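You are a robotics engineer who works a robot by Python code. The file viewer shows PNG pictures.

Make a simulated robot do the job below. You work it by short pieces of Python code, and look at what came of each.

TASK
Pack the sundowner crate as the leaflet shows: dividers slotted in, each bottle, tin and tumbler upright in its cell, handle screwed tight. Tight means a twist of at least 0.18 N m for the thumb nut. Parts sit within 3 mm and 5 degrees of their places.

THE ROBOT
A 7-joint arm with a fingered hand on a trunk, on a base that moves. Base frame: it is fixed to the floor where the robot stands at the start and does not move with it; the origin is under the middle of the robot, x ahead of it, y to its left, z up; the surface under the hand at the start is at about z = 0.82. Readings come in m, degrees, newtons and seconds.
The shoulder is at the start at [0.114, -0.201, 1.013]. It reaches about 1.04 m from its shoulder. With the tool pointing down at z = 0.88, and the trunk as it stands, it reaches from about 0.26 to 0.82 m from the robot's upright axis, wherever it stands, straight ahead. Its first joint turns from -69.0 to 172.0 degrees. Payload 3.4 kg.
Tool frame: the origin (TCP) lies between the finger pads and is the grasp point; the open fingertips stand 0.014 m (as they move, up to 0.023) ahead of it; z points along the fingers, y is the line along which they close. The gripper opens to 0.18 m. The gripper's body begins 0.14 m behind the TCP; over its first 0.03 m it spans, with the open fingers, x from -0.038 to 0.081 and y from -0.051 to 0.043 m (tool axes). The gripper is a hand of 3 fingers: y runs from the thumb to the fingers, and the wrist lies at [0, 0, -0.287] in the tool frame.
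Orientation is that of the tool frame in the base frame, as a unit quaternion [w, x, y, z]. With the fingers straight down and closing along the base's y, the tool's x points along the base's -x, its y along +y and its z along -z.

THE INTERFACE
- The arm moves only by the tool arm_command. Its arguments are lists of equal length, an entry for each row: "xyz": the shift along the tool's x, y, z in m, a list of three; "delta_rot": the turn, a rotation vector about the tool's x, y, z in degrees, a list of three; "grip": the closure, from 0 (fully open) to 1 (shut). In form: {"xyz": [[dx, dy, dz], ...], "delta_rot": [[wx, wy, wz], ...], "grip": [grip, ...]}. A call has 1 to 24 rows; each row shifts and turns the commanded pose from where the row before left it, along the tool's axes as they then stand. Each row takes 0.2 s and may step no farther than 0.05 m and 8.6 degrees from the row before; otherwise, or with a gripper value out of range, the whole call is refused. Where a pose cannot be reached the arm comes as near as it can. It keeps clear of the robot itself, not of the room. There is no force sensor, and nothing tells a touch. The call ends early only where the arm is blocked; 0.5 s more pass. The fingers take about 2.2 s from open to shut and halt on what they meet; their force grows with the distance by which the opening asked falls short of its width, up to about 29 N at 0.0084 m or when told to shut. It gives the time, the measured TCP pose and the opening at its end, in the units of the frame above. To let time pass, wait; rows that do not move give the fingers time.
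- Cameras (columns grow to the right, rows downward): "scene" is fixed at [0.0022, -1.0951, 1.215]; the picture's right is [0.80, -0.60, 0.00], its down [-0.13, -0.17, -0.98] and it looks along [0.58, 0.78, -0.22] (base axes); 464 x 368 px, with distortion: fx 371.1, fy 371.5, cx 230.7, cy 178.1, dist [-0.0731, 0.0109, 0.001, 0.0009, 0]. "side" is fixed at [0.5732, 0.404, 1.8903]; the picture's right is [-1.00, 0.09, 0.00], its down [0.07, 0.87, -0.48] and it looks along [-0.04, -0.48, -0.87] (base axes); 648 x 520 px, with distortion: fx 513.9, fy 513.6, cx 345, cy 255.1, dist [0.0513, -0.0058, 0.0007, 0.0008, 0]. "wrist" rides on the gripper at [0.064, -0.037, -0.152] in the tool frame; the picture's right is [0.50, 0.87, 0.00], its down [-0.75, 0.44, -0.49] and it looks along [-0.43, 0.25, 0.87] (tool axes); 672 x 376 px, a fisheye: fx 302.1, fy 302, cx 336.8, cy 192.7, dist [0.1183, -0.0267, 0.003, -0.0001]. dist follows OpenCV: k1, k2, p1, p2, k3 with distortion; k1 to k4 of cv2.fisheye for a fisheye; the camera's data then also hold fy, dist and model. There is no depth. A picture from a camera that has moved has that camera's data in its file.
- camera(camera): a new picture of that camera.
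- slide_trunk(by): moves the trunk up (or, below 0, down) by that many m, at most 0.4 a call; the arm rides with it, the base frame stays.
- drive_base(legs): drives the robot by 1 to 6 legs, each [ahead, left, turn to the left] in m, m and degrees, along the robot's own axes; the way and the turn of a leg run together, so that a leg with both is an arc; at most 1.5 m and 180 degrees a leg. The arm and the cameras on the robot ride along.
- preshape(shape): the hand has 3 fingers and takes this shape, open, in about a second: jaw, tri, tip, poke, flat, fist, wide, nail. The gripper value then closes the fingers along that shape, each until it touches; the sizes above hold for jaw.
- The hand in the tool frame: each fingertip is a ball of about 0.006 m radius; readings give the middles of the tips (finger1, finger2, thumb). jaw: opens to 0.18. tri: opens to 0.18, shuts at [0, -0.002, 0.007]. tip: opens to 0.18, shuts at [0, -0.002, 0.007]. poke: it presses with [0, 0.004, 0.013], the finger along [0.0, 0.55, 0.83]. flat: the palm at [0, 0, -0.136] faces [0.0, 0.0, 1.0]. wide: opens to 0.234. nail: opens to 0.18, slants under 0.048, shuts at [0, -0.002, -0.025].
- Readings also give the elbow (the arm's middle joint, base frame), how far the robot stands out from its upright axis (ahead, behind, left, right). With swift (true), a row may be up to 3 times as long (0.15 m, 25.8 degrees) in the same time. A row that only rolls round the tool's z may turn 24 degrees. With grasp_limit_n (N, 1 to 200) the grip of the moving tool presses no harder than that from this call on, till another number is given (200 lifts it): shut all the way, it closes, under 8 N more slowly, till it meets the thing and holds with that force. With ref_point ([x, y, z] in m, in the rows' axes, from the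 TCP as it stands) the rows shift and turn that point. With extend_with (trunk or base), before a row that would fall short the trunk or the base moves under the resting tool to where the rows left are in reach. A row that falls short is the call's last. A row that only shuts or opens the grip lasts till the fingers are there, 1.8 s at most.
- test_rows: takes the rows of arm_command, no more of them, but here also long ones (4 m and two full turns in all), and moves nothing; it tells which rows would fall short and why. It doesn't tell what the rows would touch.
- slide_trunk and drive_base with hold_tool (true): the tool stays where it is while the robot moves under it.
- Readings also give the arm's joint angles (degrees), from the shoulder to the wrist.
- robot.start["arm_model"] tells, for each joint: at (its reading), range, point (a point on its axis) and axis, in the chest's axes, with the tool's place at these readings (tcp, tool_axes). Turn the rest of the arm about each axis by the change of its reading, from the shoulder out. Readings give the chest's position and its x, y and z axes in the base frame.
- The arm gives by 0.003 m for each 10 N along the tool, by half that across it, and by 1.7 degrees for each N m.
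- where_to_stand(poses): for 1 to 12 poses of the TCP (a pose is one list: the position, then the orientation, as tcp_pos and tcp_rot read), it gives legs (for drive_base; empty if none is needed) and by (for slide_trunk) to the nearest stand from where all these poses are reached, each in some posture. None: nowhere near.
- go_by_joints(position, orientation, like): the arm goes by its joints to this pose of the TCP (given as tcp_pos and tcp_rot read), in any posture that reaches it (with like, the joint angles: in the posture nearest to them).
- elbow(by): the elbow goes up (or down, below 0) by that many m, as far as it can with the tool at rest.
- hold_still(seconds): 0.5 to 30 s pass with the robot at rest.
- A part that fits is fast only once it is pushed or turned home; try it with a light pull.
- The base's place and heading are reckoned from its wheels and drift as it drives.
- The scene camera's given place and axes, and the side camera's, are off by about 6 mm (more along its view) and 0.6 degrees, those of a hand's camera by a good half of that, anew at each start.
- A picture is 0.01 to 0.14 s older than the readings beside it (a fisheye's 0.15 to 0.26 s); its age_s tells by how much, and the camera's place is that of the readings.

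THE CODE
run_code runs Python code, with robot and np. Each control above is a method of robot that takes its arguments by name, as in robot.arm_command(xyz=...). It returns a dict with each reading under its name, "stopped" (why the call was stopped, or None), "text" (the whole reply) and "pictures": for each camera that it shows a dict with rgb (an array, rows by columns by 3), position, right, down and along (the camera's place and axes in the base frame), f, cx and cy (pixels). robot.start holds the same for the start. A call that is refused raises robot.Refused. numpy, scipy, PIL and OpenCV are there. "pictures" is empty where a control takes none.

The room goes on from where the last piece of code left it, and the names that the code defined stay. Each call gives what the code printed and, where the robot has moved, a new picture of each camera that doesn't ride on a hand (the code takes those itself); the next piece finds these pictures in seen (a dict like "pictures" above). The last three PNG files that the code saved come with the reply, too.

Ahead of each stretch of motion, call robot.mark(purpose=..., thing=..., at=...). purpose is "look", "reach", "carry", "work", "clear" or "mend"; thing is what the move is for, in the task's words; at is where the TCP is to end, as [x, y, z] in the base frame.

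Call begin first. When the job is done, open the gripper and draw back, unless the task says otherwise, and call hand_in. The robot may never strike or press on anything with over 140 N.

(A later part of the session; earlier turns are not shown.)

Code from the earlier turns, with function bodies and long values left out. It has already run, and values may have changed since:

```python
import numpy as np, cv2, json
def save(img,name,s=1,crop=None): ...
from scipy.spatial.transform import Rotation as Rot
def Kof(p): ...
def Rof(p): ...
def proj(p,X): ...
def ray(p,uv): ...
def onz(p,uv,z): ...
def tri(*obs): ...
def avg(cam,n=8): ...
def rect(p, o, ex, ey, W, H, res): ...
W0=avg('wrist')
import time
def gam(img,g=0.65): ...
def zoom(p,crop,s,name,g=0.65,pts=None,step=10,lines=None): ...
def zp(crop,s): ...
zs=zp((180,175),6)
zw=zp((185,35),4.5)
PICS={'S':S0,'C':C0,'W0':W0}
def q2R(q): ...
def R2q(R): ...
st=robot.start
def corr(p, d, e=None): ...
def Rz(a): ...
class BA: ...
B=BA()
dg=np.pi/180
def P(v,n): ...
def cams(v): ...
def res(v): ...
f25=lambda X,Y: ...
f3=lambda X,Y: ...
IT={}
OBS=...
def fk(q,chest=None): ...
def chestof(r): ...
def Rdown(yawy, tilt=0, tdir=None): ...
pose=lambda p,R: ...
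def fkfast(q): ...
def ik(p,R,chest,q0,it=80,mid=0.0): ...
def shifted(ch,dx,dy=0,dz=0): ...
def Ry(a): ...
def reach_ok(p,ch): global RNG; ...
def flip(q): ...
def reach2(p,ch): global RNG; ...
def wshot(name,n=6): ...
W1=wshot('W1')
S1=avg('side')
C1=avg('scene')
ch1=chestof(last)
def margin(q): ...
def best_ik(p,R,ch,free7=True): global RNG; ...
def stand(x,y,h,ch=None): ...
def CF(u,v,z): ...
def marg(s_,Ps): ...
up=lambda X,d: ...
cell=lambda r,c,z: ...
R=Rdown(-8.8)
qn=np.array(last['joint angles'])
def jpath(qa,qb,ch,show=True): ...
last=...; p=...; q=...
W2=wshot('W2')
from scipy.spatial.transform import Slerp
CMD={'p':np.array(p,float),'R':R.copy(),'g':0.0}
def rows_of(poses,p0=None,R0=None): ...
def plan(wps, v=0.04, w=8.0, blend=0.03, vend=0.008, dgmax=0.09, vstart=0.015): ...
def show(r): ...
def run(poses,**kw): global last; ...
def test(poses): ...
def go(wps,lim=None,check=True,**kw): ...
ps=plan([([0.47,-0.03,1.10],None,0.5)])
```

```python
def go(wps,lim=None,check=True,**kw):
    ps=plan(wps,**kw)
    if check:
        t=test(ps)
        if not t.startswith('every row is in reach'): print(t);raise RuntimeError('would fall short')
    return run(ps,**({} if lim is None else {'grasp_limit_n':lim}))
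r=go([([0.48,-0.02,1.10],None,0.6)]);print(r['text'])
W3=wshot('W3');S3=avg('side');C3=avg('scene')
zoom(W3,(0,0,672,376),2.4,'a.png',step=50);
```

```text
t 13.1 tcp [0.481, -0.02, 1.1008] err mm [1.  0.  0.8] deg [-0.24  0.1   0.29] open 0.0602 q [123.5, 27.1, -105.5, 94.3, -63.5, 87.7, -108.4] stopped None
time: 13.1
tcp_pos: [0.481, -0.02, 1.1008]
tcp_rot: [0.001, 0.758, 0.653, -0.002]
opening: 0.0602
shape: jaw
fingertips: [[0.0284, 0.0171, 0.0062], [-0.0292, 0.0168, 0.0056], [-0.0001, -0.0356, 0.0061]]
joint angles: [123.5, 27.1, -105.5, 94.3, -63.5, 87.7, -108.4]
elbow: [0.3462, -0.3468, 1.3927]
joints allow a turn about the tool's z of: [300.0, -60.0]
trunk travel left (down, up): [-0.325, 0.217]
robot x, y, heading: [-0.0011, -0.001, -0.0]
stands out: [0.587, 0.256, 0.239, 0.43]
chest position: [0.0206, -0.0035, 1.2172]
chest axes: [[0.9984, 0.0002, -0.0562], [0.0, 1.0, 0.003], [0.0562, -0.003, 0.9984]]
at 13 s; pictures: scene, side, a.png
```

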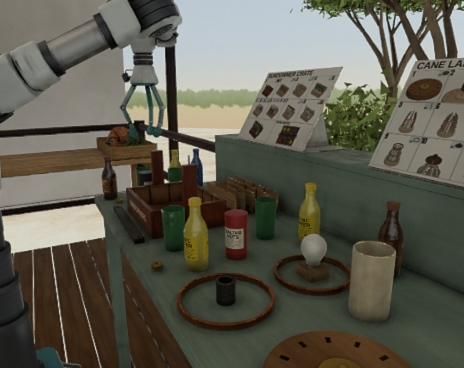

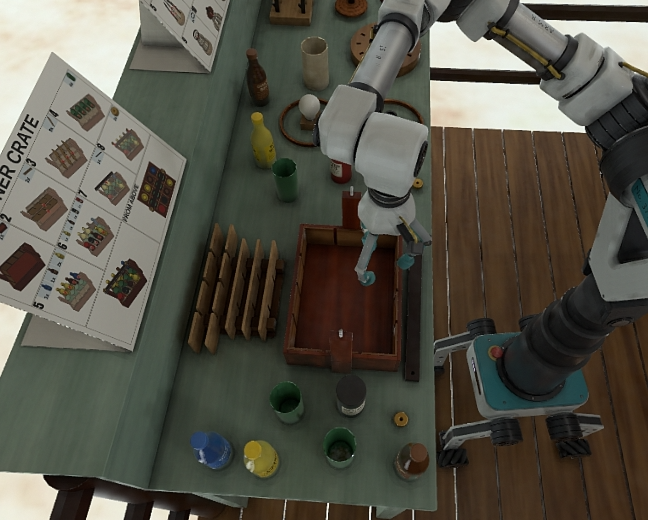

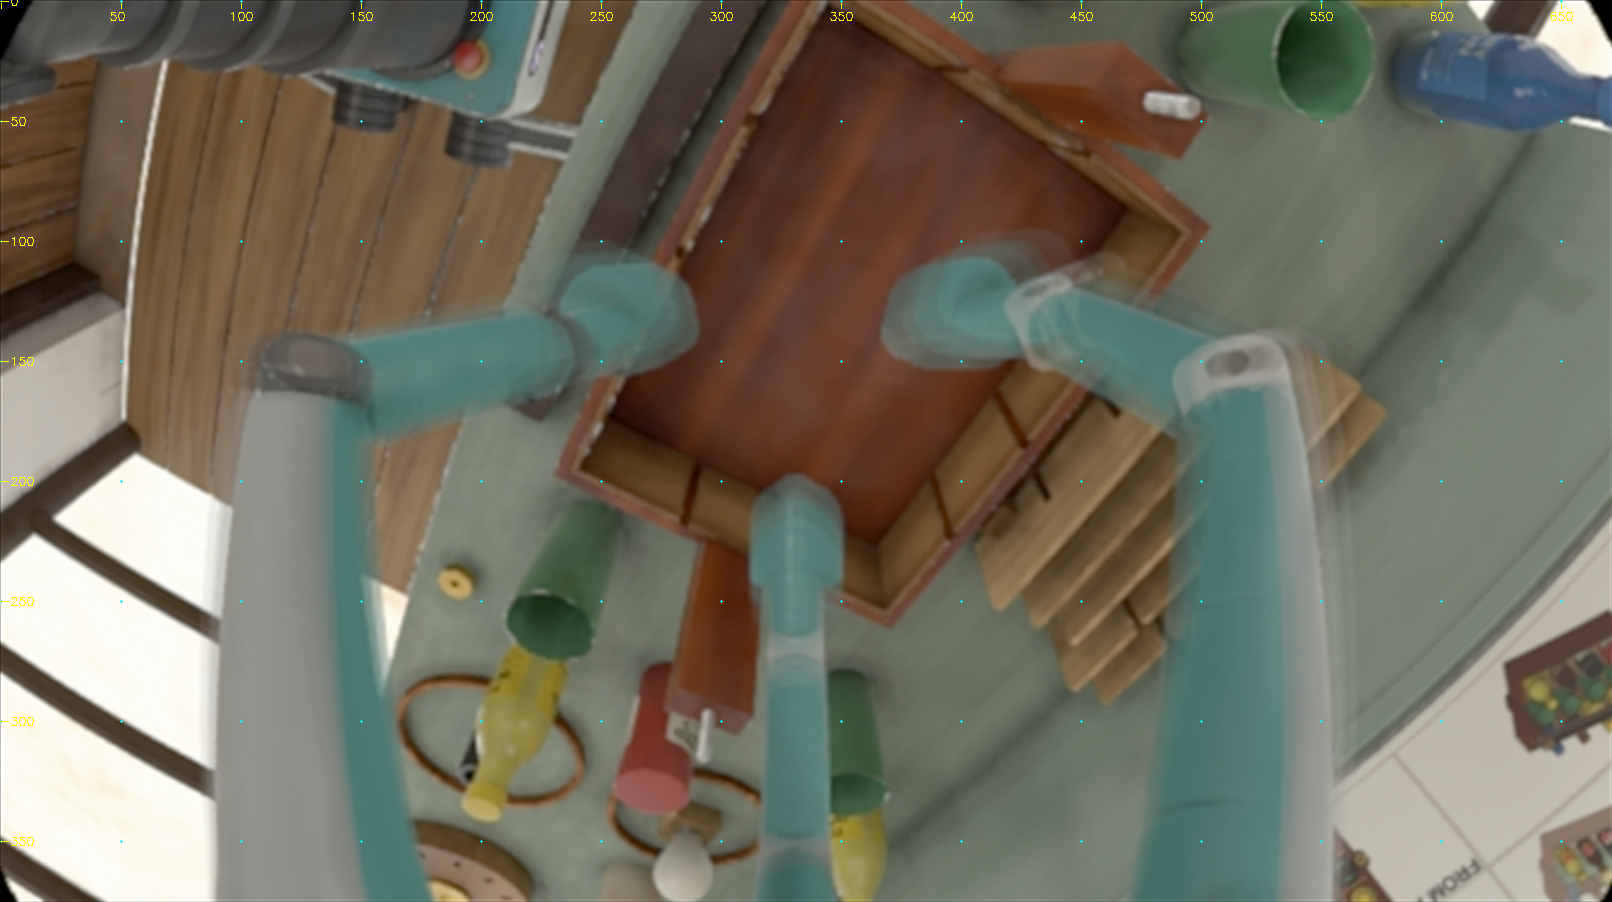

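```python
last['fingertips']=last['fingertips']
W3=wshot('W3',8)
zoom(W3,(215,0,525,275),5,'a.png',step=20)
zoom(W1,(230,20,480,270),6,'b.png',step=20)
zoom(W2,(215,0,525,200),5,'c.png',step=20);
```

```text
at 13 s; pictures: a.png, b.png, c.png
```

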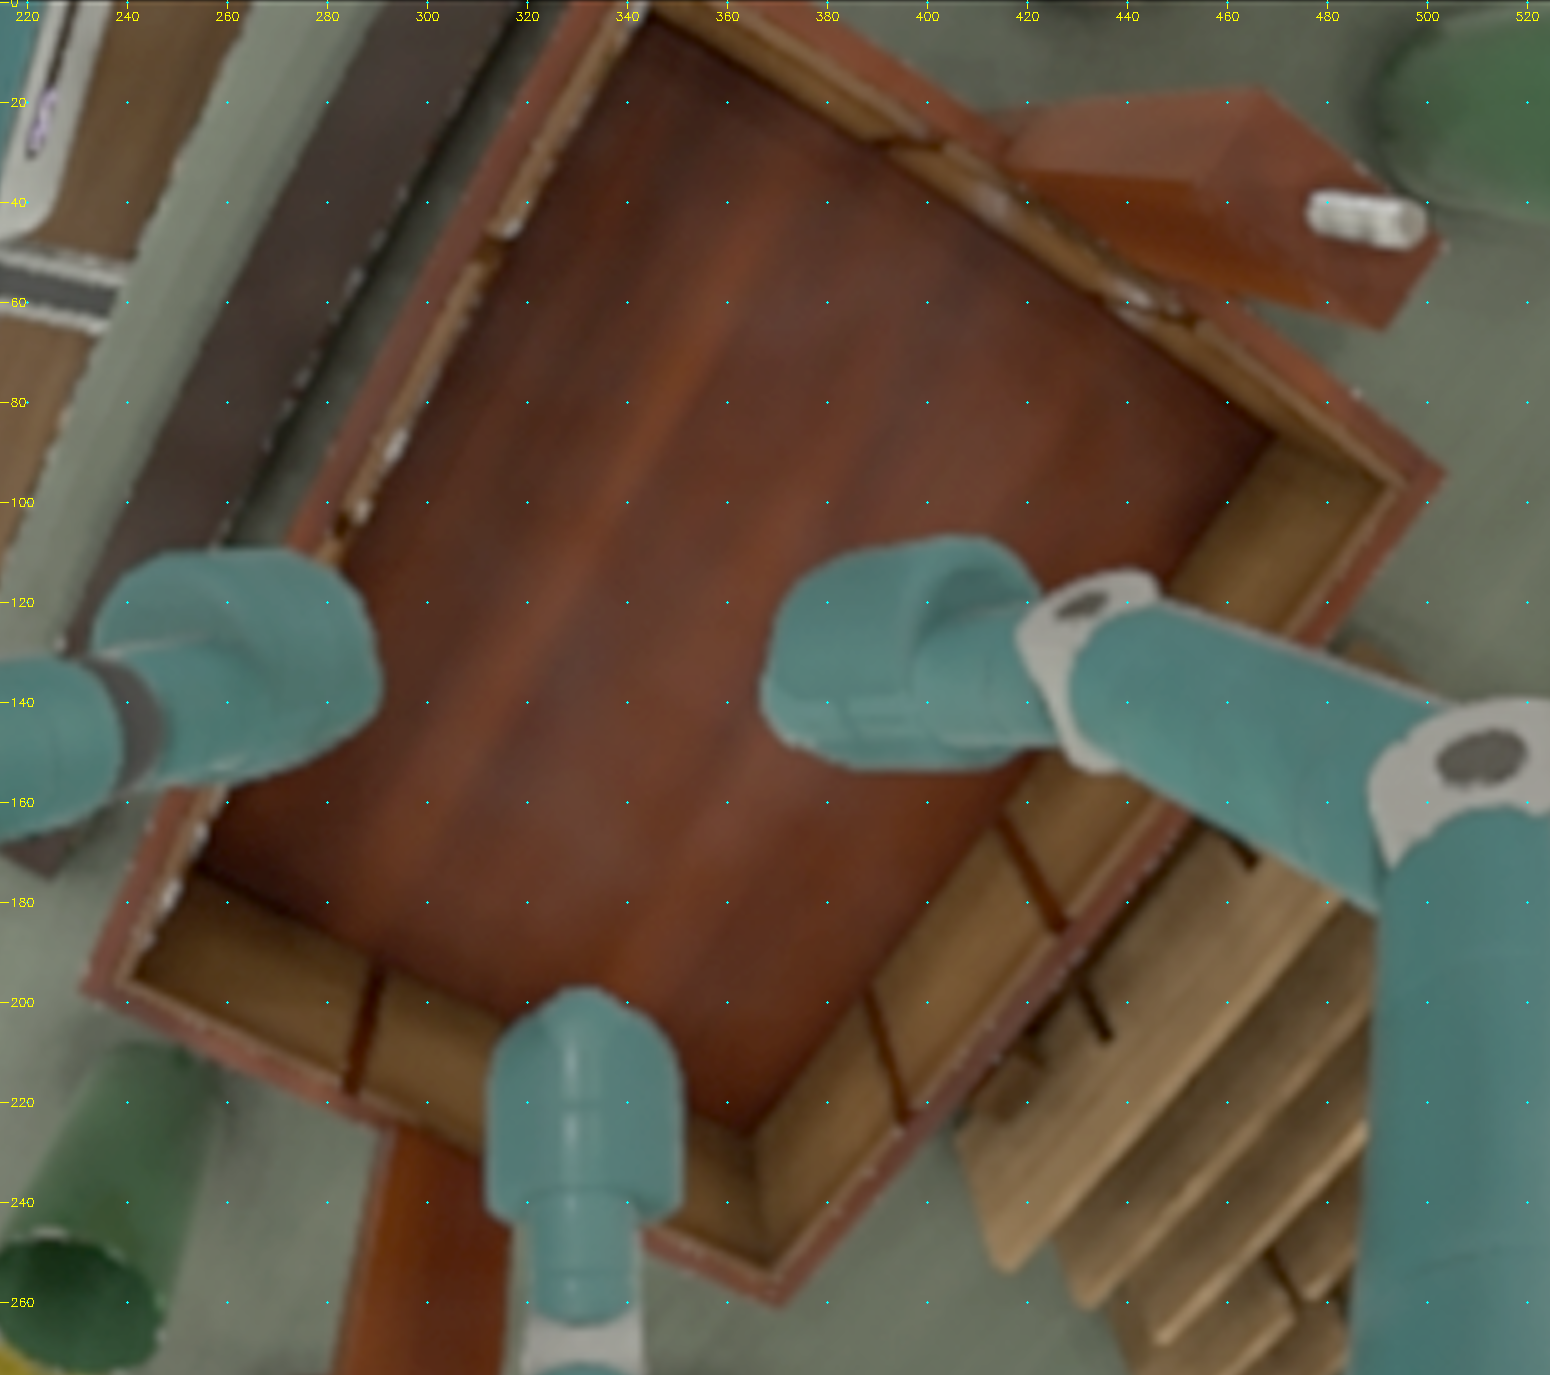

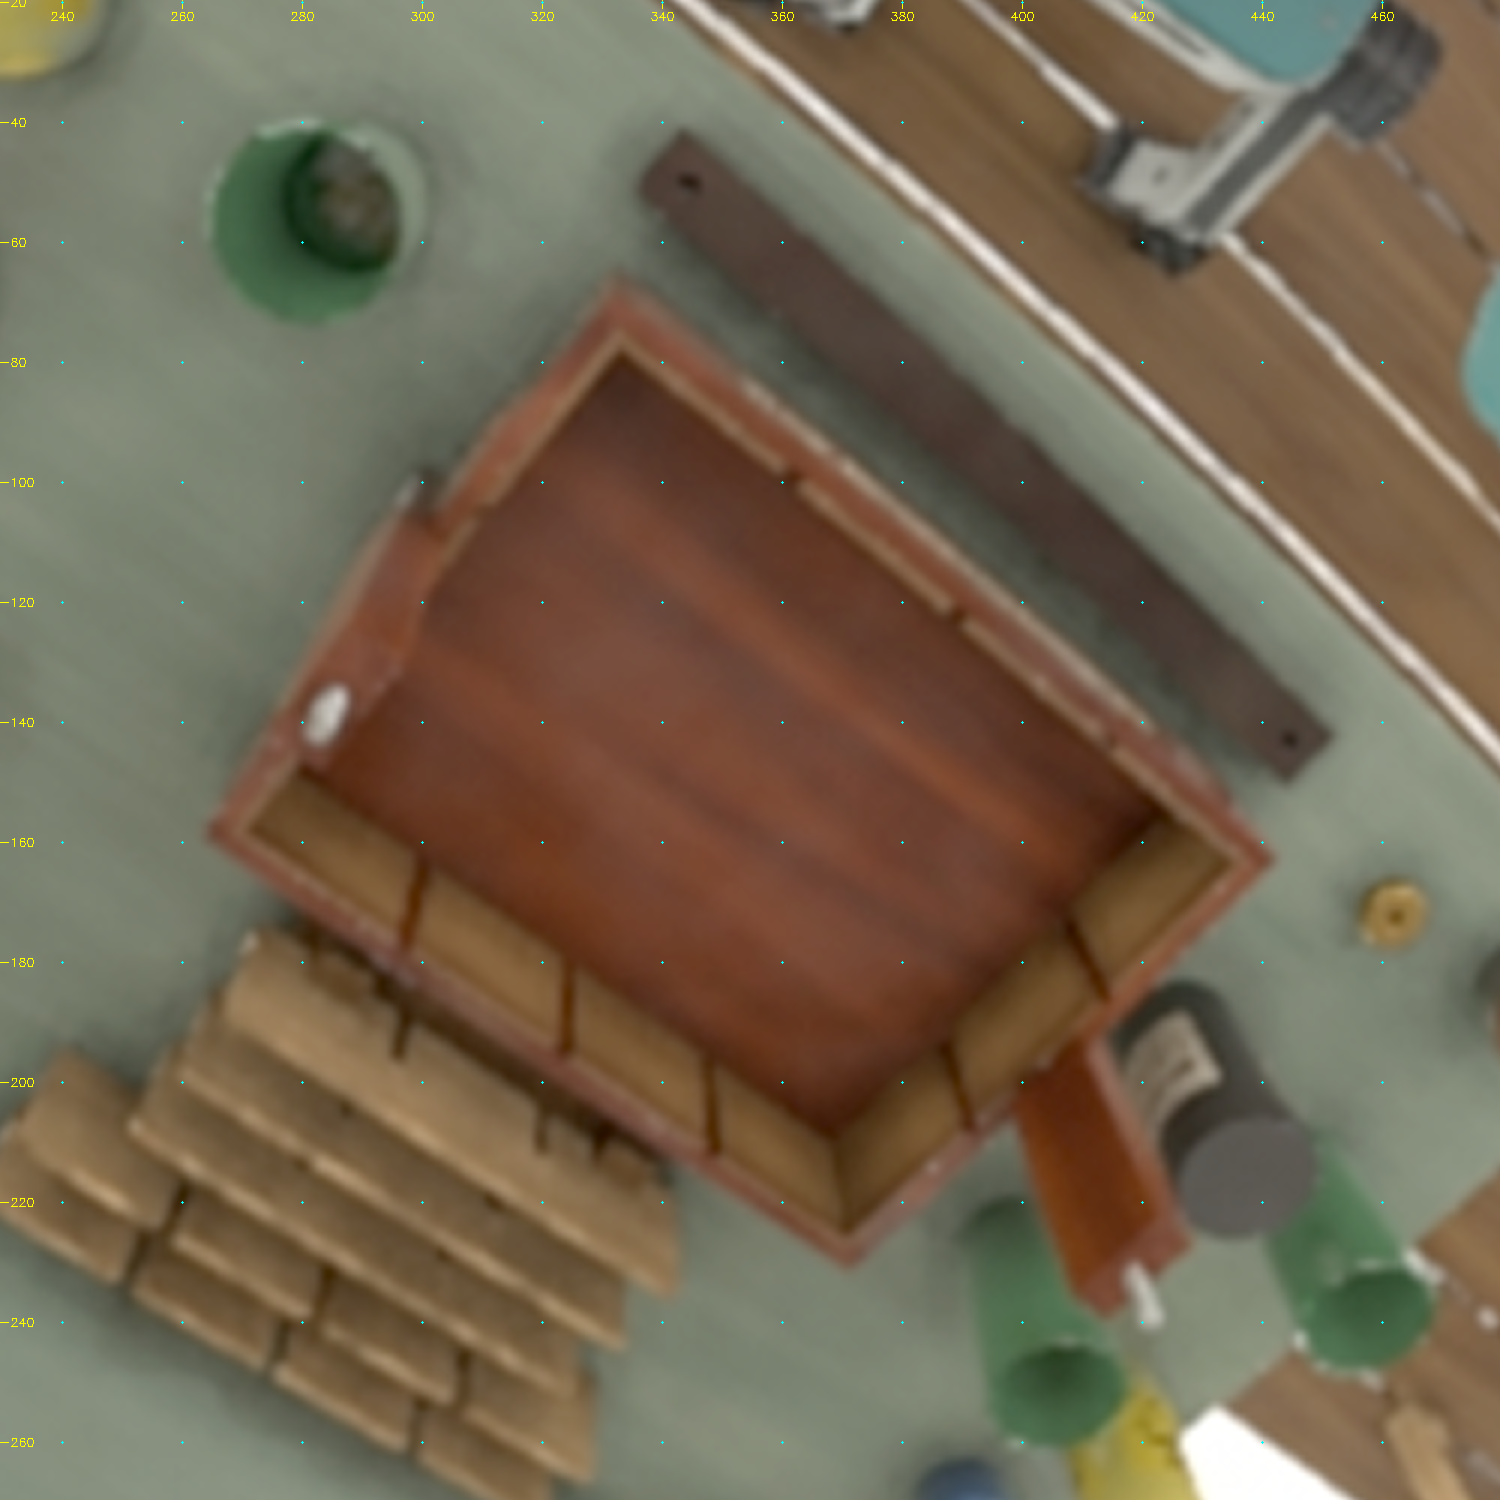

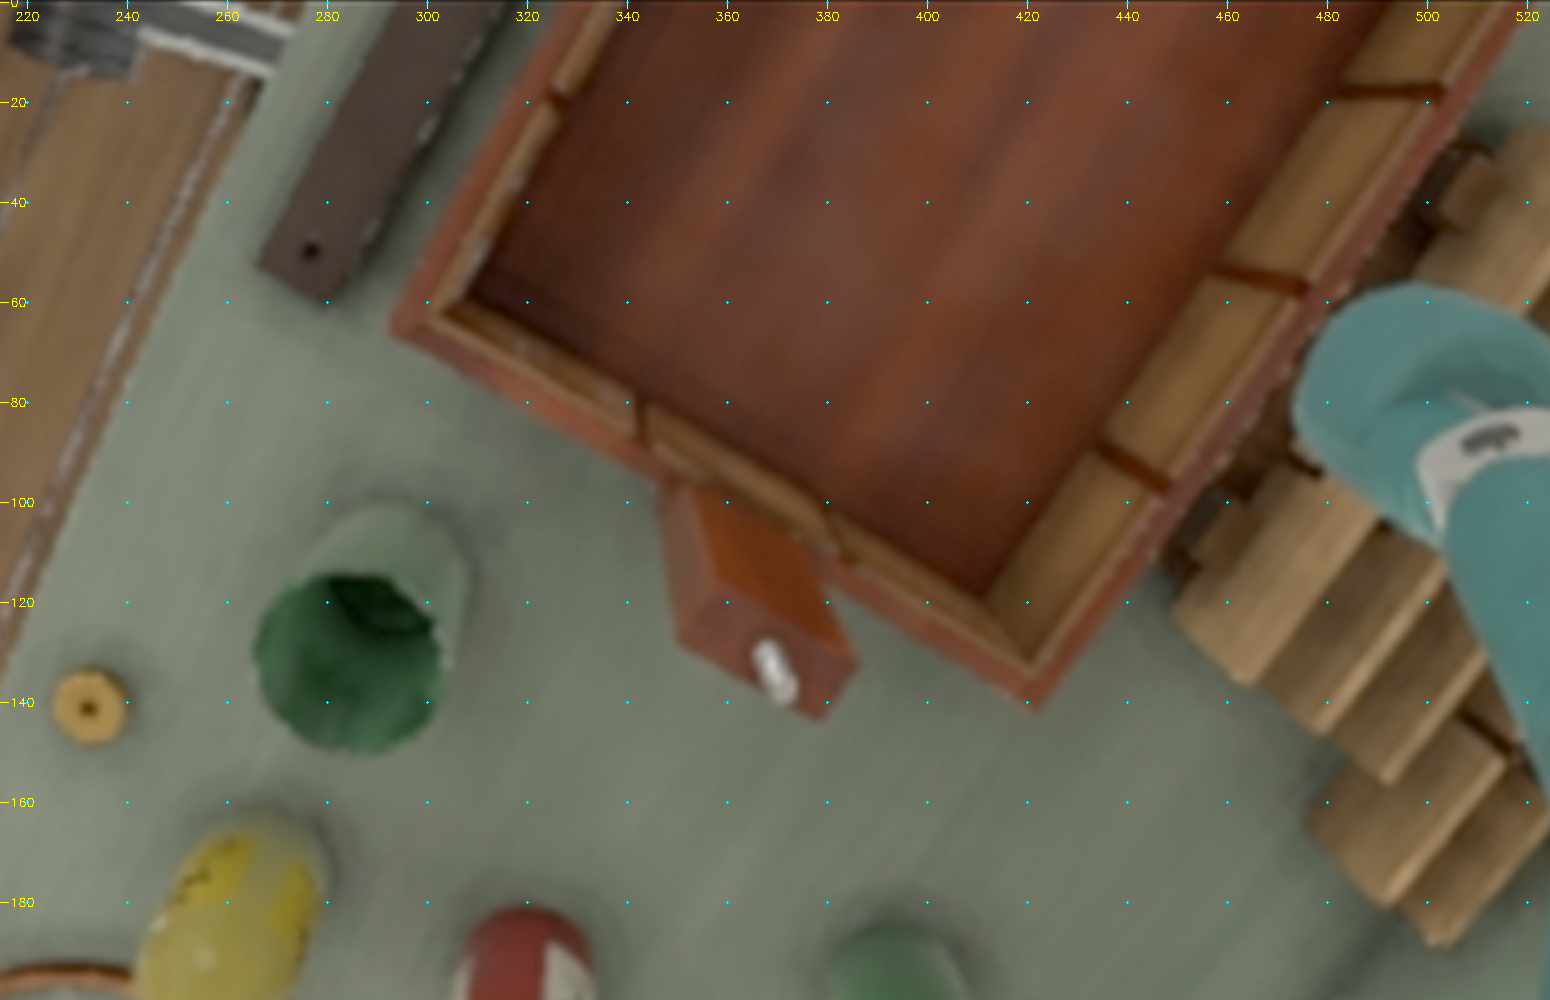

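```python
z3=zp((215,0),5);z1=zp((230,20),6);z2=z3;zf=zp((0,0),2.4)
OBS+=[('W3','cRF',z3(78,990)),('W3','cRB',z3(779,1309)),('W3','cLB',z3(1448,470)),('W3','sL',z3(1408,226)),('W3','qL',z3(1329,214)),
('W3','pLFo',z3(1264,87)),('W3','pLBo',z3(1446,244)),('W3','pLBi',z3(1385,331)),('W3','iRF',z3(132,978)),('W3','iRB',z3(766,1270)),('W3','iLB',z3(1389,487)),
('W3','fRB',z3(752,1132)),('W3','fLB',z3(1278,430)),('W3','fRF',z3(192,868)),
('W1','cRB',z1(208,831)),('W1','cLB',z1(848,1271)),('W1','cLF',z1(1276,858)),('W1','hR',z1(688,181)),('W1','hL',z1(1289,739)),('W1','nL',z1(1396,916)),('W1','sR',z1(320,730)),('W1','sL',z1(1150,1320)),
('W1','iRF',z1(621,353)),('W1','iRB',z1(248,828)),('W1','iLB',z1(846,1234)),('W1','iLF',z1(1237,858)),('W1','fLB',z1(836,1130)),
('W2','cRF',z2(388,331)),('W2','cRB',z2(1037,713)),('W2','hR',z2(310,251)),('W2','nR',z2(89,708)),('W2','sR',z2(781,689)),('W2','qR',z2(767,654)),('W2','pRFo',z2(677,642)),('W2','pRBo',z2(821,722)),('W2','pRBi',z2(859,664)),
('W2','iRF',z2(441,311)),('W2','iRB',z2(1029,660)),('W2','fRB',z2(986,597)),
('W2','red',zf(763,538)),('W2','yRn',zf(593,528)),('W2','yRf',zf(971,714)),('W2','brR',zf(867,858)),('W2','tRn',z2(348,662)),('W2','tRf',zf(965,540)),
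('W0','iRF',zw(661,297)),('W0','iLB',zw(883,1144)),('W0','iLF',zw(1287,815)),('W0','fLB',zw(872,1025)),('W0','qR',zw(327,752)),('W0','tRn',zw(301,171)),
('S','pRFo',zs(1088,103)),('S','pRBo',zs(975,96)),('S','pRFi',zs(1087,146)),('S','pRBi',zs(973,139)),('S','fRB',zs(762,411)),('S','fRF',zs(1292,440)),('S','iRB',zs(754,320)),('S','iRF',zs(1303,349))]
B.add('post',[0.019,0.146,0.16,0.195]);B.add('inn',[0.104,0.14,0.008])
for k in('W0','W1','W2','W3'):B.add('e'+k,np.zeros(6),[.0006]*3+[.08*dg]*3)
def P(v,n):
    cx,cy,a=v['crate'];zt=v['zt'][0];w,l,h=v['dim'];T=lambda x,y,z:np.array([cx,cy,zt])+Rz(a)@np.array([x,y,z])
    if n in IT or n in('nR','nL'):return v[n]
    sv=1 if n[1]=='L' else -1;su=1 if n[2:3]=='B' else -1
    if n[0] in 'cb': return T(w*su,l*sv,h if n[0]=='c' else 0)
    if n[0] in 'if': return T(v['inn'][0]*su,v['inn'][1]*sv,h if n[0]=='i' else v['inn'][2])
    if n[0]=='p': return T(v['post'][0]*su,v['post'][1 if n[3]=='i' else 2]*sv,v['post'][3])
    if n[0] in 'sq': return T(0,v['stud'][0]*sv,v['stud'][1] if n[0]=='s' else v['post'][3])
    b=v['bar'];return np.array([b[0],b[1],zt])+Rz(b[2])@np.array([0,v['stud'][0]*sv,b[3]])
def cams(v): return {k:(corr(p,v['dS']) if k=='S' else corr(p,v['dC']) if k=='C' else corr(p,v['dW'],v.get('e'+k))) for k,p in PICS.items()}
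r=B.solve(res)
for k in B.v: print(k,B.v[k],B.sd[k])
E=res(B.v)[:-1].reshape(-1,2)*.5;print('rms',E.std());print([(o[0],o[1],np.round(e,1).tolist()) for o,e in zip(OBS,E) if np.abs(e).max()>0.6])
```

```text
dS [-0.0033 -0.0018  0.0064 -0.0006 -0.0025  0.0021] [0.0029 0.0032 0.0045 0.0025 0.0025 0.003 ]
dC [ 0.0008  0.0026 -0.0012 -0.0079  0.0018  0.0085] [0.0035 0.0042 0.0046 0.0036 0.0033 0.0033]
dW [ 0.0048  0.0035  0.0029 -0.008   0.0033  0.0031] [0.0009 0.0018 0.0029 0.0016 0.0021 0.0029]
crate [ 0.5358 -0.0676 -0.1545] [0.0007 0.0007 0.0032]
zt [0.8263] [0.0038]
dim [0.1154 0.1515 0.0757] [0.0005 0.0006 0.0015]
stud [0.1531 0.2214] [0.0006 0.0017]
bar [ 0.3879 -0.0423 -0.1782  0.0118] [0.0008 0.0009 0.0039 0.0016]
nR [ 0.3297 -0.3733  0.838 ] [0.0012 0.0014 0.0037]
nL [0.4517 0.1973 0.838 ] [0.0015 0.0017 0.0037]
brR [ 0.7223 -0.7063  0.987 ] [0.0021 0.0028 0.0037]
yRf [ 0.7099 -0.4858  0.9881] [0.0016 0.002  0.0037]
yRn [ 0.408  -0.4176  0.9884] [0.0011 0.0015 0.0035]
red [ 0.5189 -0.4231  0.9347] [0.0011 0.0015 0.0036]
tRf [ 0.6559 -0.3754  0.9313] [0.0013 0.0015 0.0038]
tRn [ 0.4198 -0.2891  0.9311] [0.0008 0.0008 0.0036]
brL [0.4484 0.2796 0.9872] [0.0018 0.002  0.0043]
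yL [0.7191 0.2518 0.9902] [0.002  0.002  0.0047]
blue [0.8074 0.2286 0.9879] [0.0022 0.0021 0.0048]
post [0.0193 0.1446 0.1615 0.1954] [0.0002 0.0006 0.0007 0.0017]
inn [0.1038 0.1399 0.0058] [0.0005 0.0006 0.0018]
eW0 [ 0.      0.0001  0.0001 -0.     -0.0006  0.0007] [0.0005 0.0005 0.0005 0.0012 0.0012 0.0011]
eW1 [-0.0001  0.     -0.0001 -0.0001 -0.0001 -0.0001] [0.0005 0.0005 0.0006 0.0012 0.0012 0.0012]
eW2 [ 0.0004 -0.0002  0.0004 -0.0002 -0.0003 -0.0009] [0.0005 0.0005 0.0006 0.0013 0.0012 0.0013]
eW3 [-0.0003  0.0001 -0.0004  0.0007 -0.0001  0.0002] [0.0005 0.0005 0.0005 0.0013 0.0012 0.0011]
rms 0.335502686117705
[('S', 'cLF', [-0.8, -0.0]), ('W0', 'bRF', [0.0, -1.0]), ('W3', 'iRB', [0.7, 0.0]), ('W3', 'fRF', [-0.2, -0.8]), ('W1', 'cLB', [0.5, -0.7]), ('W1', 'iRF', [-0.1, -1.0]), ('W1', 'fLB', [-0.6, 1.2]), ('W2', 'cRB', [-0.0, -0.8]), ('W2', 'fRB', [-1.1, 0.3]), ('W0', 'iRF', [0.0, 0.9]), ('W0', 'iLB', [0.7, 0.4]), ('W0', 'iLF', [-0.7, -0.1]), ('W0', 'fLB', [-1.2, 0.8]), ('S', 'pRFi', [-0.2, -0.6]), ('S', 'fRF', [-0.5, 0.6])]
at 13 s; pictures: none, as the robot has not moved
```

```python
def ballring(p,c,r):
    d=c-p['position'];d/=np.linalg.norm(d);a=np.cross(d,[0.3,0.5,0.8]);a/=np.linalg.norm(a);b=np.cross(d,a)
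    return [c+r*(a*np.cos(t)+b*np.sin(t)) for t in np.linspace(0,2*np.pi,17)]
def tipsw(k,v=None):
    v=v or B.v;p=PICS[k];X=p['tips']@p['R'].T
    e=v.get('e'+k,np.zeros(6));return p['tcp']+X@Rot.from_rotvec(e[3:]).as_matrix().T+e[:3]
cs=cams(B.v)
zoom(cs['W3'],(225,95,435,265),7,'a.png',step=20,lines=[ballring(cs['W3'],c,0.0063) for c in tipsw('W3')])
Cc=corr(C3,B.v['dC']);zoom(Cc,(110,60,185,150),12,'b.png',step=10,lines=[ballring(Cc,c,0.0063) for c in tipsw('W3')]);
zoom(cs['W0'],(110,40,550,330),3.5,'c.png',step=20,lines=[ballring(cs['W0'],c,0.0063) for c in W0['tcp']+np.array(st['fingertips'])@W0['R'].T]);
```

```text
at 13 s; pictures: a.png, b.png, c.png
```

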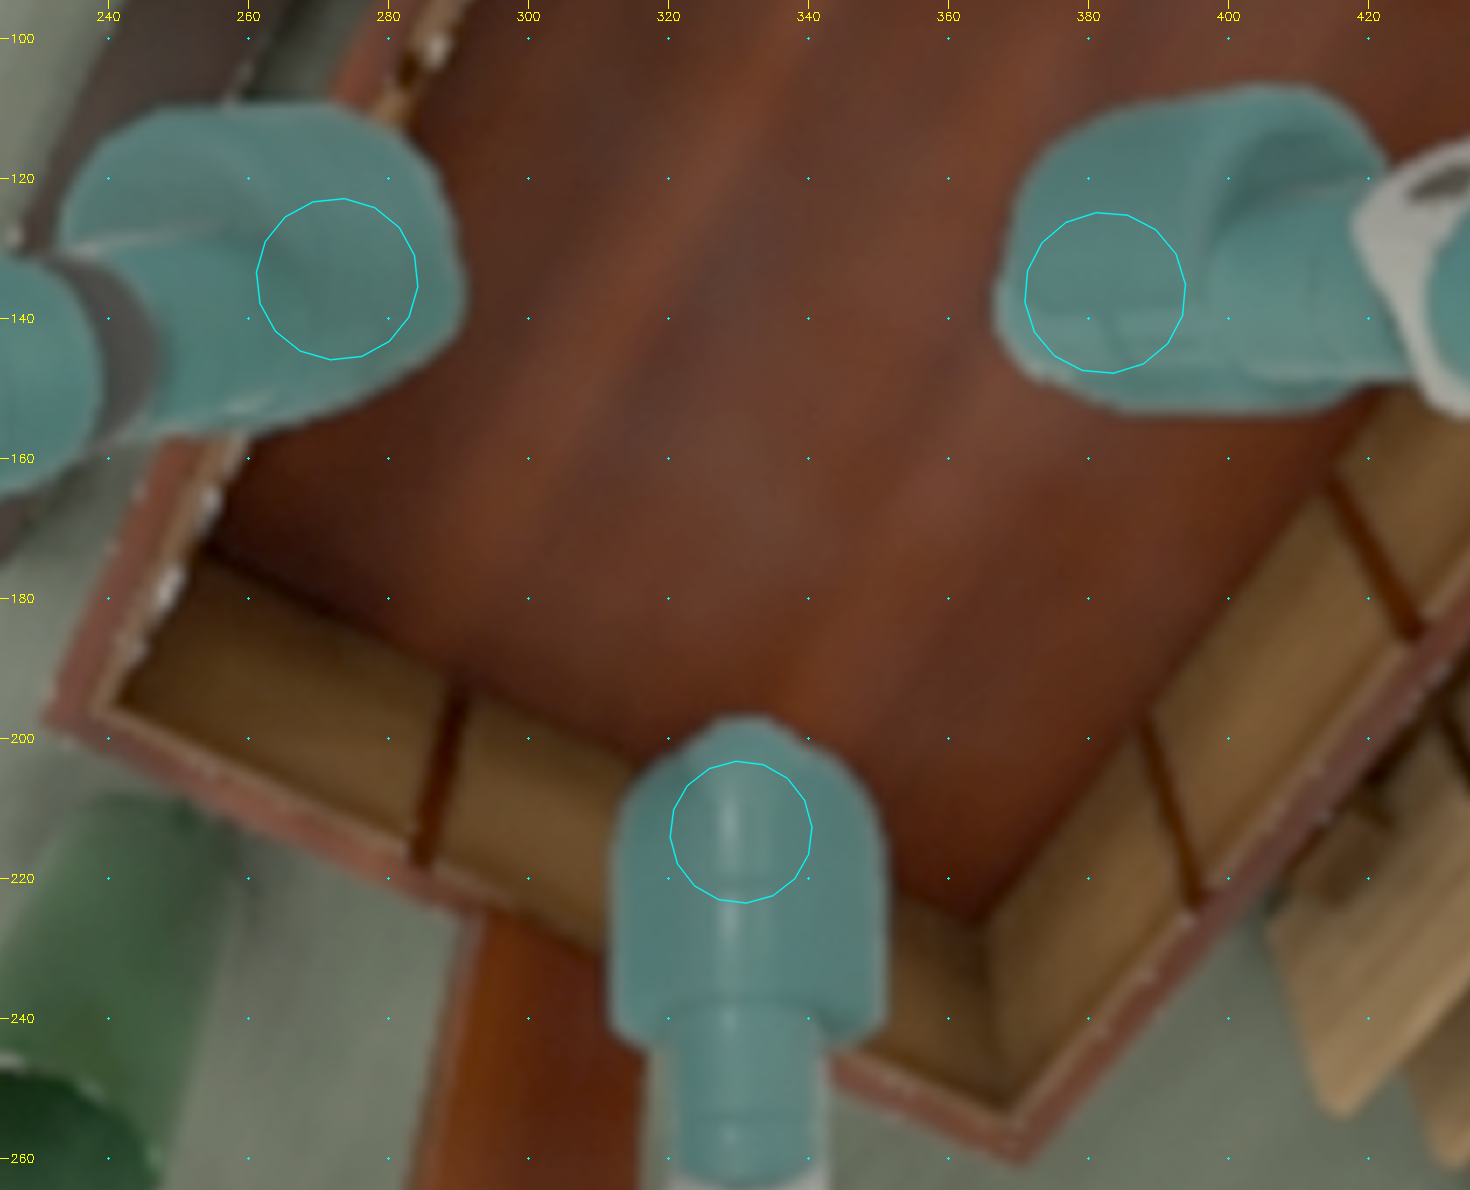

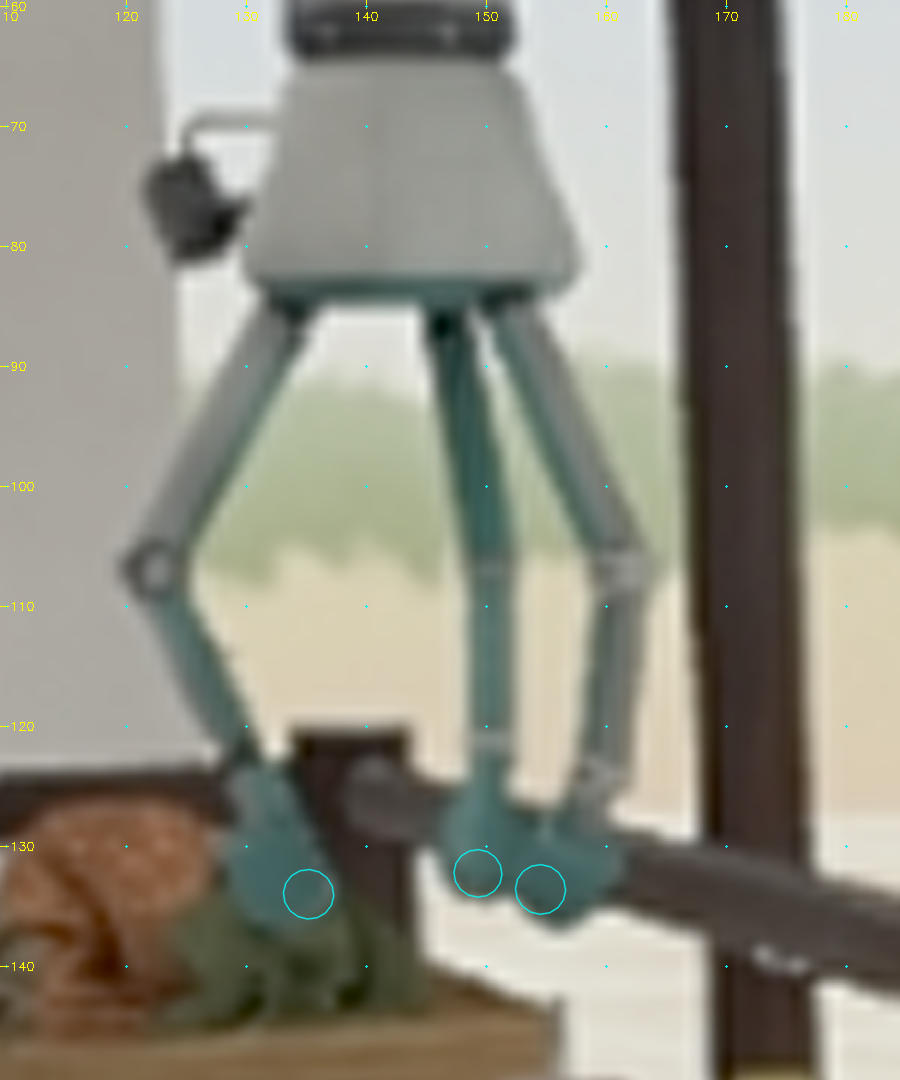

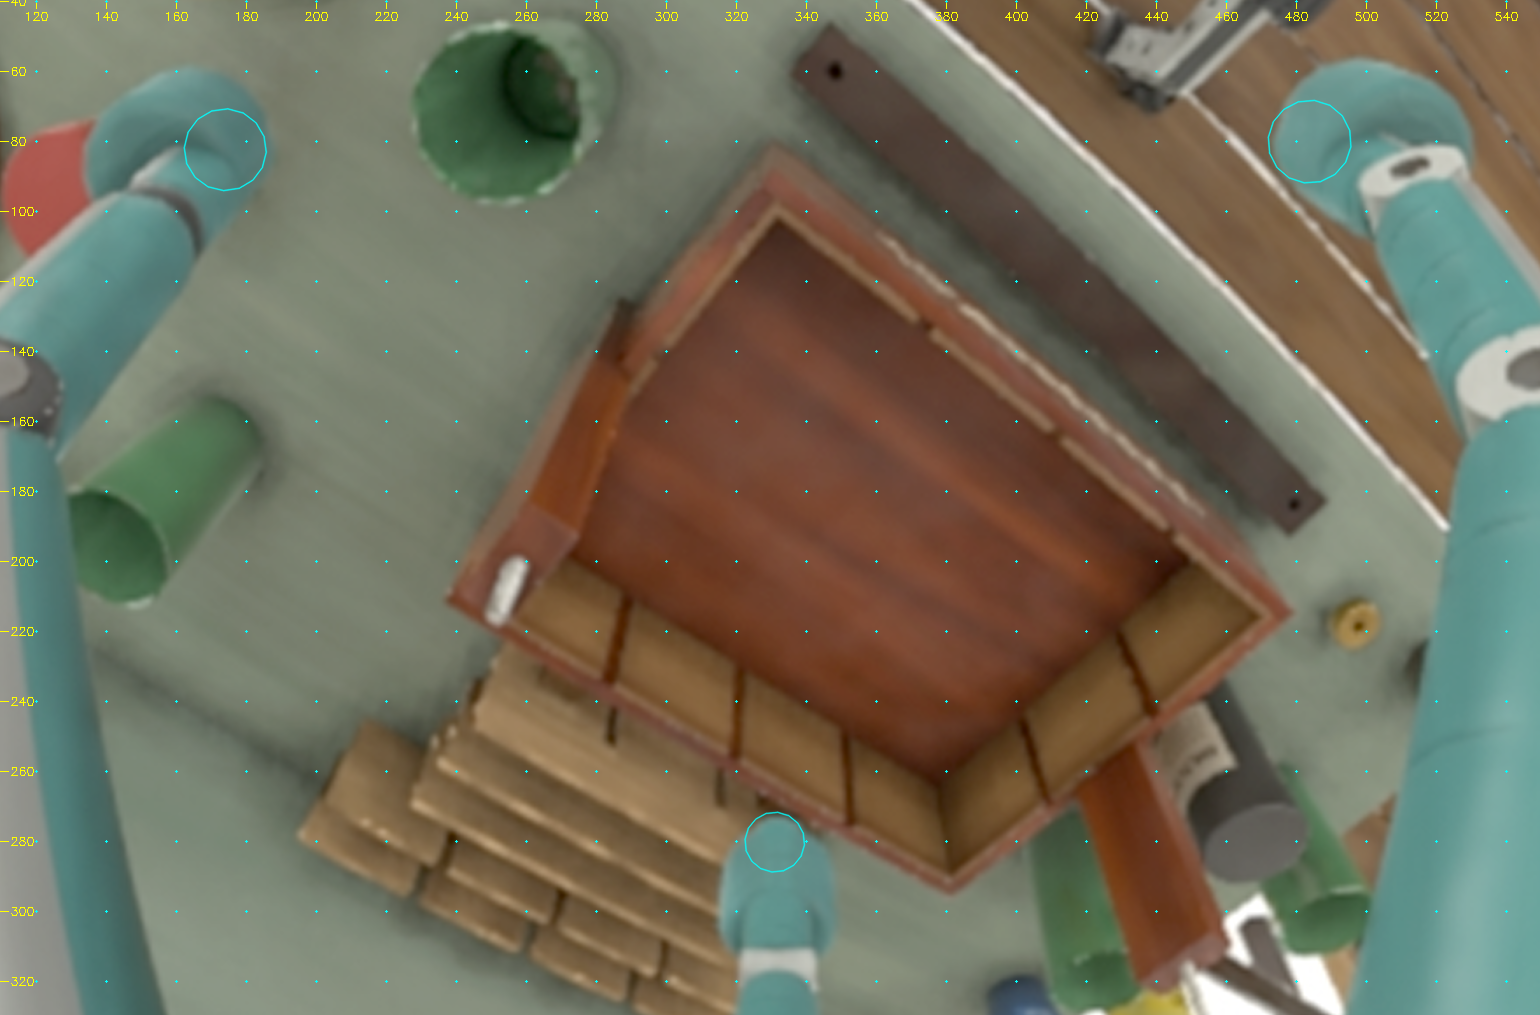

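```python
from scipy.ndimage import map_coordinates, gaussian_filter, binary_dilation
def box(o,R,lo,hi):
    lo=np.array(lo,float);hi=np.array(hi,float);return (o+R@((lo+hi)/2),R,np.abs(hi-lo)/2)
def occl(boxes,cam,X,eps=0.0012):
    d=X-cam;L=np.linalg.norm(d,axis=1);d=d/L[:,None];hit=np.zeros(len(X),bool)
    for c,R,h in boxes:
        o=R.T@(cam-c);dd=d@R;dd=np.where(np.abs(dd)<1e-9,1e-9,dd);h=np.maximum(h-0.0002,1e-4)
        t1=(-h-o)/dd;t2=(h-o)/dd;tn=np.minimum(t1,t2).max(1);tf=np.maximum(t1,t2).min(1)
        hit|=(tn<tf)&(tn<L-eps)&(tf>0)
    return hit
def segs_crate(v):
    cx,cy,a=v['crate'];o=np.array([cx,cy,v['zt'][0]]);R=Rz(a);w,l,h=v['dim'];wi,li,fz=v['inn'];tl,hl,pu,pv,sw=v['lin'];pw,p0,p1,ph=v['post']
    T=lambda *x:o+R@np.array(x);Sg=[];Bx=[]
    for s in(1,-1):
        Bx+=[box(o,R,[s*wi,-l,0],[s*w,l,h-0.001]),box(o,R,[-w,s*li,0],[w,s*l,h-0.001]),box(o,R,[-pw,s*p0,0],[pw,s*p1,ph])]
        Sg+=[(T(s*w,-l,h),T(s*w,l,h),'sil',R@[s,0,0]),(T(-w,s*l,h),T(-pw-.003,s*l,h),'sil',R@[0,s,0]),(T(w,s*l,h),T(pw+.003,s*l,h),'sil',R@[0,s,0])]
        Sg+=[(T(s*(wi+tl),-li,hl),T(s*(wi+tl),li,hl),'e',None),(T(-wi,s*(li+tl),hl),T(wi,s*(li+tl),hl),'e',None)]
        Sg+=[(T(s*wi,-li,fz),T(s*wi,li,fz),'e',None),(T(-wi,s*li,fz),T(wi,s*li,fz),'e',None)]
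        for t in(1,-1):
            Sg+=[(T(t*pu,s*li,fz+.008),T(t*pu,s*li,hl-.006),'dark',None)]
            Sg+=[(T(t*pw,s*p0,h+.01),T(t*pw,s*p0,ph),'e',None),(T(t*pw,s*p1,h+.01),T(t*pw,s*p1,ph),'e',None),(T(t*pw,s*p0,ph),T(t*pw,s*p1,ph),'e',None)]
        Sg+=[(T(-pw,s*p0,ph),T(pw,s*p0,ph),'e',None),(T(-pw,s*p1,ph),T(pw,s*p1,ph),'e',None)]
        for t in(1,0,-1):Sg+=[(T(s*wi,t*pv,fz+.008),T(s*wi,t*pv,hl-.006),'dark',None)]
    return Sg,Bx
def fmask(p):
    if p['model']!='fisheye': return np.zeros(p['rgb'].shape[:2],bool)
    f=cv2.GaussianBlur(p['rgb'].astype(np.float32),(0,0),1);r,g,b=f[...,0],f[...,1],f[...,2]
    teal=(g>1.3*r)&(b>1.2*r)&(b>0.85*g)&(g>25)
    teal=cv2.morphologyEx(teal.astype(np.uint8),cv2.MORPH_OPEN,np.ones((3,3)))>0
    m=binary_dilation(teal,iterations=4)
    if 'tips' in p:
        M=np.zeros(m.shape,np.uint8)
        for t in p['tips']:
            rr=np.hypot(t[0],t[1]);d=np.array([t[0],t[1],0])/max(rr,1e-6);pts=finger_pts(rr,t[2]);X=p['tcp']+np.array([d*a+[0,0,z] for a,z in pts])@p['R'].T
            X=np.concatenate([np.linspace(X[i],X[i+1],10) for i in range(3)]);uv=proj(p,X);ds=np.linalg.norm(X-p['position'],axis=1)
            for (u,v_),dd in zip(uv,ds): cv2.circle(M,(int(u),int(v_)),int(330*0.0085/dd+3),1,-1)
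        m|=M>0
    return m
def finger_pts(rr,z):
    s=np.interp(rr,[0.006,0.033,0.096],[32,24,2])*dg;k2=np.array([rr+0.033*np.sin(s),z-0.033*np.cos(s)]);b=np.array([0.031,-0.14]);d=k2-b;D=np.linalg.norm(d);l1,l2=0.083,0.053
    a=(l1*l1-l2*l2+D*D)/(2*D);hh=np.sqrt(max(l1*l1-a*a,0));k1=b+d/D*a+np.array([d[1],-d[0]])/D*hh
    return [b,k1,k2,np.array([rr,z])]
def prep(p):
    if 'lab' not in p:
        f=(p['rgb']/255.)**0.8*255;p['lab']=gaussian_filter(f,(0.5,0.5,0));p['mask']=fmask(p)
    return p
def measure(p,Sg,Bx,rad=2.0,sp=3.0,thr=4.0,excl=None):
    # returns rows: segment index, fraction, measured u, v, normal u, v, weight
    out=[];H,Wd=p['rgb'].shape[:2];ss=np.arange(-rad-1.5,rad+1.51,0.25)
    for i,(a,b,kind,nrm) in enumerate(Sg):
        if kind=='sil' and nrm@(p['position']-a)>-0.004: continue
        uv=proj(p,np.linspace(a,b,9));n=int(np.linalg.norm(np.diff(uv,axis=0),axis=1).sum()/sp)
        if n<2 or n>400:continue
        t=(np.arange(n)+0.5)/n;X=a+t[:,None]*(b-a);uv=proj(p,X);d=proj(p,X+(b-a)*1e-3)-uv;d/=np.linalg.norm(d,axis=1)[:,None]+1e-12;nn=np.c_[-d[:,1],d[:,0]]
        ok=(uv[:,0]>5)&(uv[:,0]<Wd-6)&(uv[:,1]>5)&(uv[:,1]<H-6)&~occl(Bx,p['position'],X)&((X-p['position'])@p['along']>0)
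        iu=np.clip(uv.round().astype(int),0,[Wd-1,H-1]);ok&=~p['mask'][iu[:,1],iu[:,0]]
        if excl is not None: ok&=~excl(X,uv)
        if not ok.any():continue
        t,uv,nn,d=t[ok],uv[ok],nn[ok],d[ok];prof=0
        for al in(-1,0,1):
            Q=uv[:,None]+nn[:,None]*ss[None,:,None]+d[:,None]*al
            prof=prof+np.stack([map_coordinates(p['lab'][...,c],[Q[...,1],Q[...,0]],order=1) for c in range(3)],-1)/3
        if kind in('dark','light'):
            g=prof.sum(-1)/1.7;sc=np.zeros_like(g);sc[:,6:-6]=((g[:,:-12]+g[:,12:])/2-g[:,6:-6])*(1 if kind=='dark' else -1)
        else:
            sc=np.zeros(prof.shape[:2]);sc[:,2:-2]=np.linalg.norm(prof[:,4:]-prof[:,:-4],axis=-1)
        sc=gaussian_filter(sc,(0,1.2));pk=(sc>=np.roll(sc,1,1))&(sc>=np.roll(sc,-1,1))&(np.abs(ss)<=rad)[None]
        k=(sc*pk*np.exp(-0.5*(ss/(rad*0.6))**2)).argmax(1)
        for j in range(len(t)):
            kk=k[j]
            if not pk[j,kk] or sc[j,kk]<thr:continue
            y0,y1,y2=sc[j,kk-1:kk+2];s=ss[kk]+0.25*0.5*(y0-y2)/(y0-2*y1+y2-1e-9)
            out.append([i,t[j],*(uv[j]+nn[j]*s),*nn[j],min(1,y1/15)])
    return np.array(out).reshape(-1,7)
def eres(p,Sg,M):
    if len(M)==0:return np.zeros(0)
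    A=np.array([s[0] for s in Sg]);Bb=np.array([s[1] for s in Sg]);i=M[:,0].astype(int);X=A[i]+M[:,1:2]*(Bb[i]-A[i])
    return ((proj(p,X)-M[:,2:4])*M[:,4:6]).sum(1)*M[:,6]
def vislines(p,Sg,Bx):
    Ls=[]
    for a,b,k,nr in Sg:
        X=np.linspace(a,b,25);ok=~occl(Bx,p['position'],X)
        Ls+=[[X[i],X[i+1]] for i in range(0,24,2) if ok[i] and ok[i+1]]
    return Ls
PICS['S']=S1;PICS['C']=C1;W0['tips']=np.array(st['fingertips'])
W3['tips']=W3['tips']*[0.89,0.89,1]
for p in PICS.values():prep(p)
B.add('lin',[0.004,0.0757,0.035,0.07,0.006],[.002,.002,.003,.003,.001])
def ba_edges(keys,free=None,rads=(2.0,1.3,1.0),segfn=segs_crate,wpt=1.0):
    for rad in rads:
        cs=cams(B.v);Sg,Bx=segfn(B.v);Ms={k:measure(cs[k],Sg,Bx,rad) for k in keys}
        def f(v):
            cs=cams(v);Sg,_=segfn(v);return np.concatenate([res(v)*wpt]+[eres(cs[k],Sg,Ms[k])/0.5 for k in keys])
        B.solve(f,free);cs=cams(B.v);Sg,_=segfn(B.v);print(rad,{k:(len(Ms[k]),round(float(eres(cs[k],Sg,Ms[k]).std()),2)) for k in keys})
t0=time.time();ba_edges(['W0','W1','W2','W3','S']);print(time.time()-t0)
for k in B.v:
    if k not in IT:print(k,B.v[k],B.sd[k])
cs=cams(B.v);Sg,Bx=segs_crate(B.v)
zoom(cs['W3'],(215,0,525,275),5,'a.png',step=0,lines=vislines(cs['W3'],Sg,Bx));zoom(cs['W0'],(225,70,490,335),5,'b.png',step=0,lines=vislines(cs['W0'],Sg,Bx));
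```

```text
2.0 {'W0': (486, 0.61), 'W1': (354, 0.64), 'W2': (392, 0.55), 'W3': (626, 0.51), 'S': (449, 0.44)}
1.3 {'W0': (376, 0.33), 'W1': (334, 0.52), 'W2': (381, 0.39), 'W3': (582, 0.4), 'S': (441, 0.37)}
1.0 {'W0': (330, 0.32), 'W1': (238, 0.32), 'W2': (321, 0.32), 'W3': (494, 0.28), 'S': (336, 0.3)}
26.233864068984985
dS [-0.006  -0.0006  0.0023 -0.0001  0.0004  0.0008] [0.0022 0.0024 0.0042 0.0015 0.0018 0.0027]
dC [ 0.0013  0.0035 -0.0062 -0.0087  0.0015  0.0097] [0.0035 0.0042 0.0044 0.0036 0.0032 0.0032]
dW [ 0.0034  0.0043  0.0029 -0.0038  0.0062  0.0034] [0.0007 0.0017 0.0029 0.001  0.0018 0.0027]
crate [ 0.5353 -0.0675 -0.1535] [0.0006 0.0007 0.003 ]
zt [0.8243] [0.0037]
dim [0.117  0.1525 0.0761] [0.0004 0.0005 0.0012]
stud [0.1537 0.2224] [0.0006 0.0014]
bar [ 0.3864 -0.0419 -0.1771  0.0116] [0.0008 0.0008 0.0038 0.0014]
nR [ 0.3283 -0.3739  0.8356] [0.0012 0.0013 0.0036]
nL [0.4502 0.1987 0.8356] [0.0014 0.0016 0.0037]
post [0.0196 0.1451 0.1625 0.1962] [0.0001 0.0005 0.0006 0.0013]
inn [0.1048 0.1409 0.0086] [0.0004 0.0005 0.0012]
eW0 [-0.0007  0.0001 -0.0004  0.0003 -0.0014  0.0012] [0.0006 0.0005 0.0004 0.001  0.0011 0.0009]
eW1 [ 0.0007  0.     -0.001   0.0009  0.001  -0.0005] [0.0006 0.0005 0.0007 0.0011 0.0011 0.001 ]
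eW2 [ 0.0003 -0.0008  0.0009  0.0004  0.0001 -0.0009] [0.0005 0.0007 0.0005 0.0011 0.001  0.0009]
eW3 [-0.0003  0.0006  0.0004  0.0001  0.0007  0.0002] [0.0005 0.0006 0.0005 0.001  0.0009 0.0009]
lin [0.0039 0.0758 0.0361 0.0716 0.006 ] [0.0001 0.0012 0.0002 0.0003 0.001 ]
at 13 s; pictures: a.png, b.png
```

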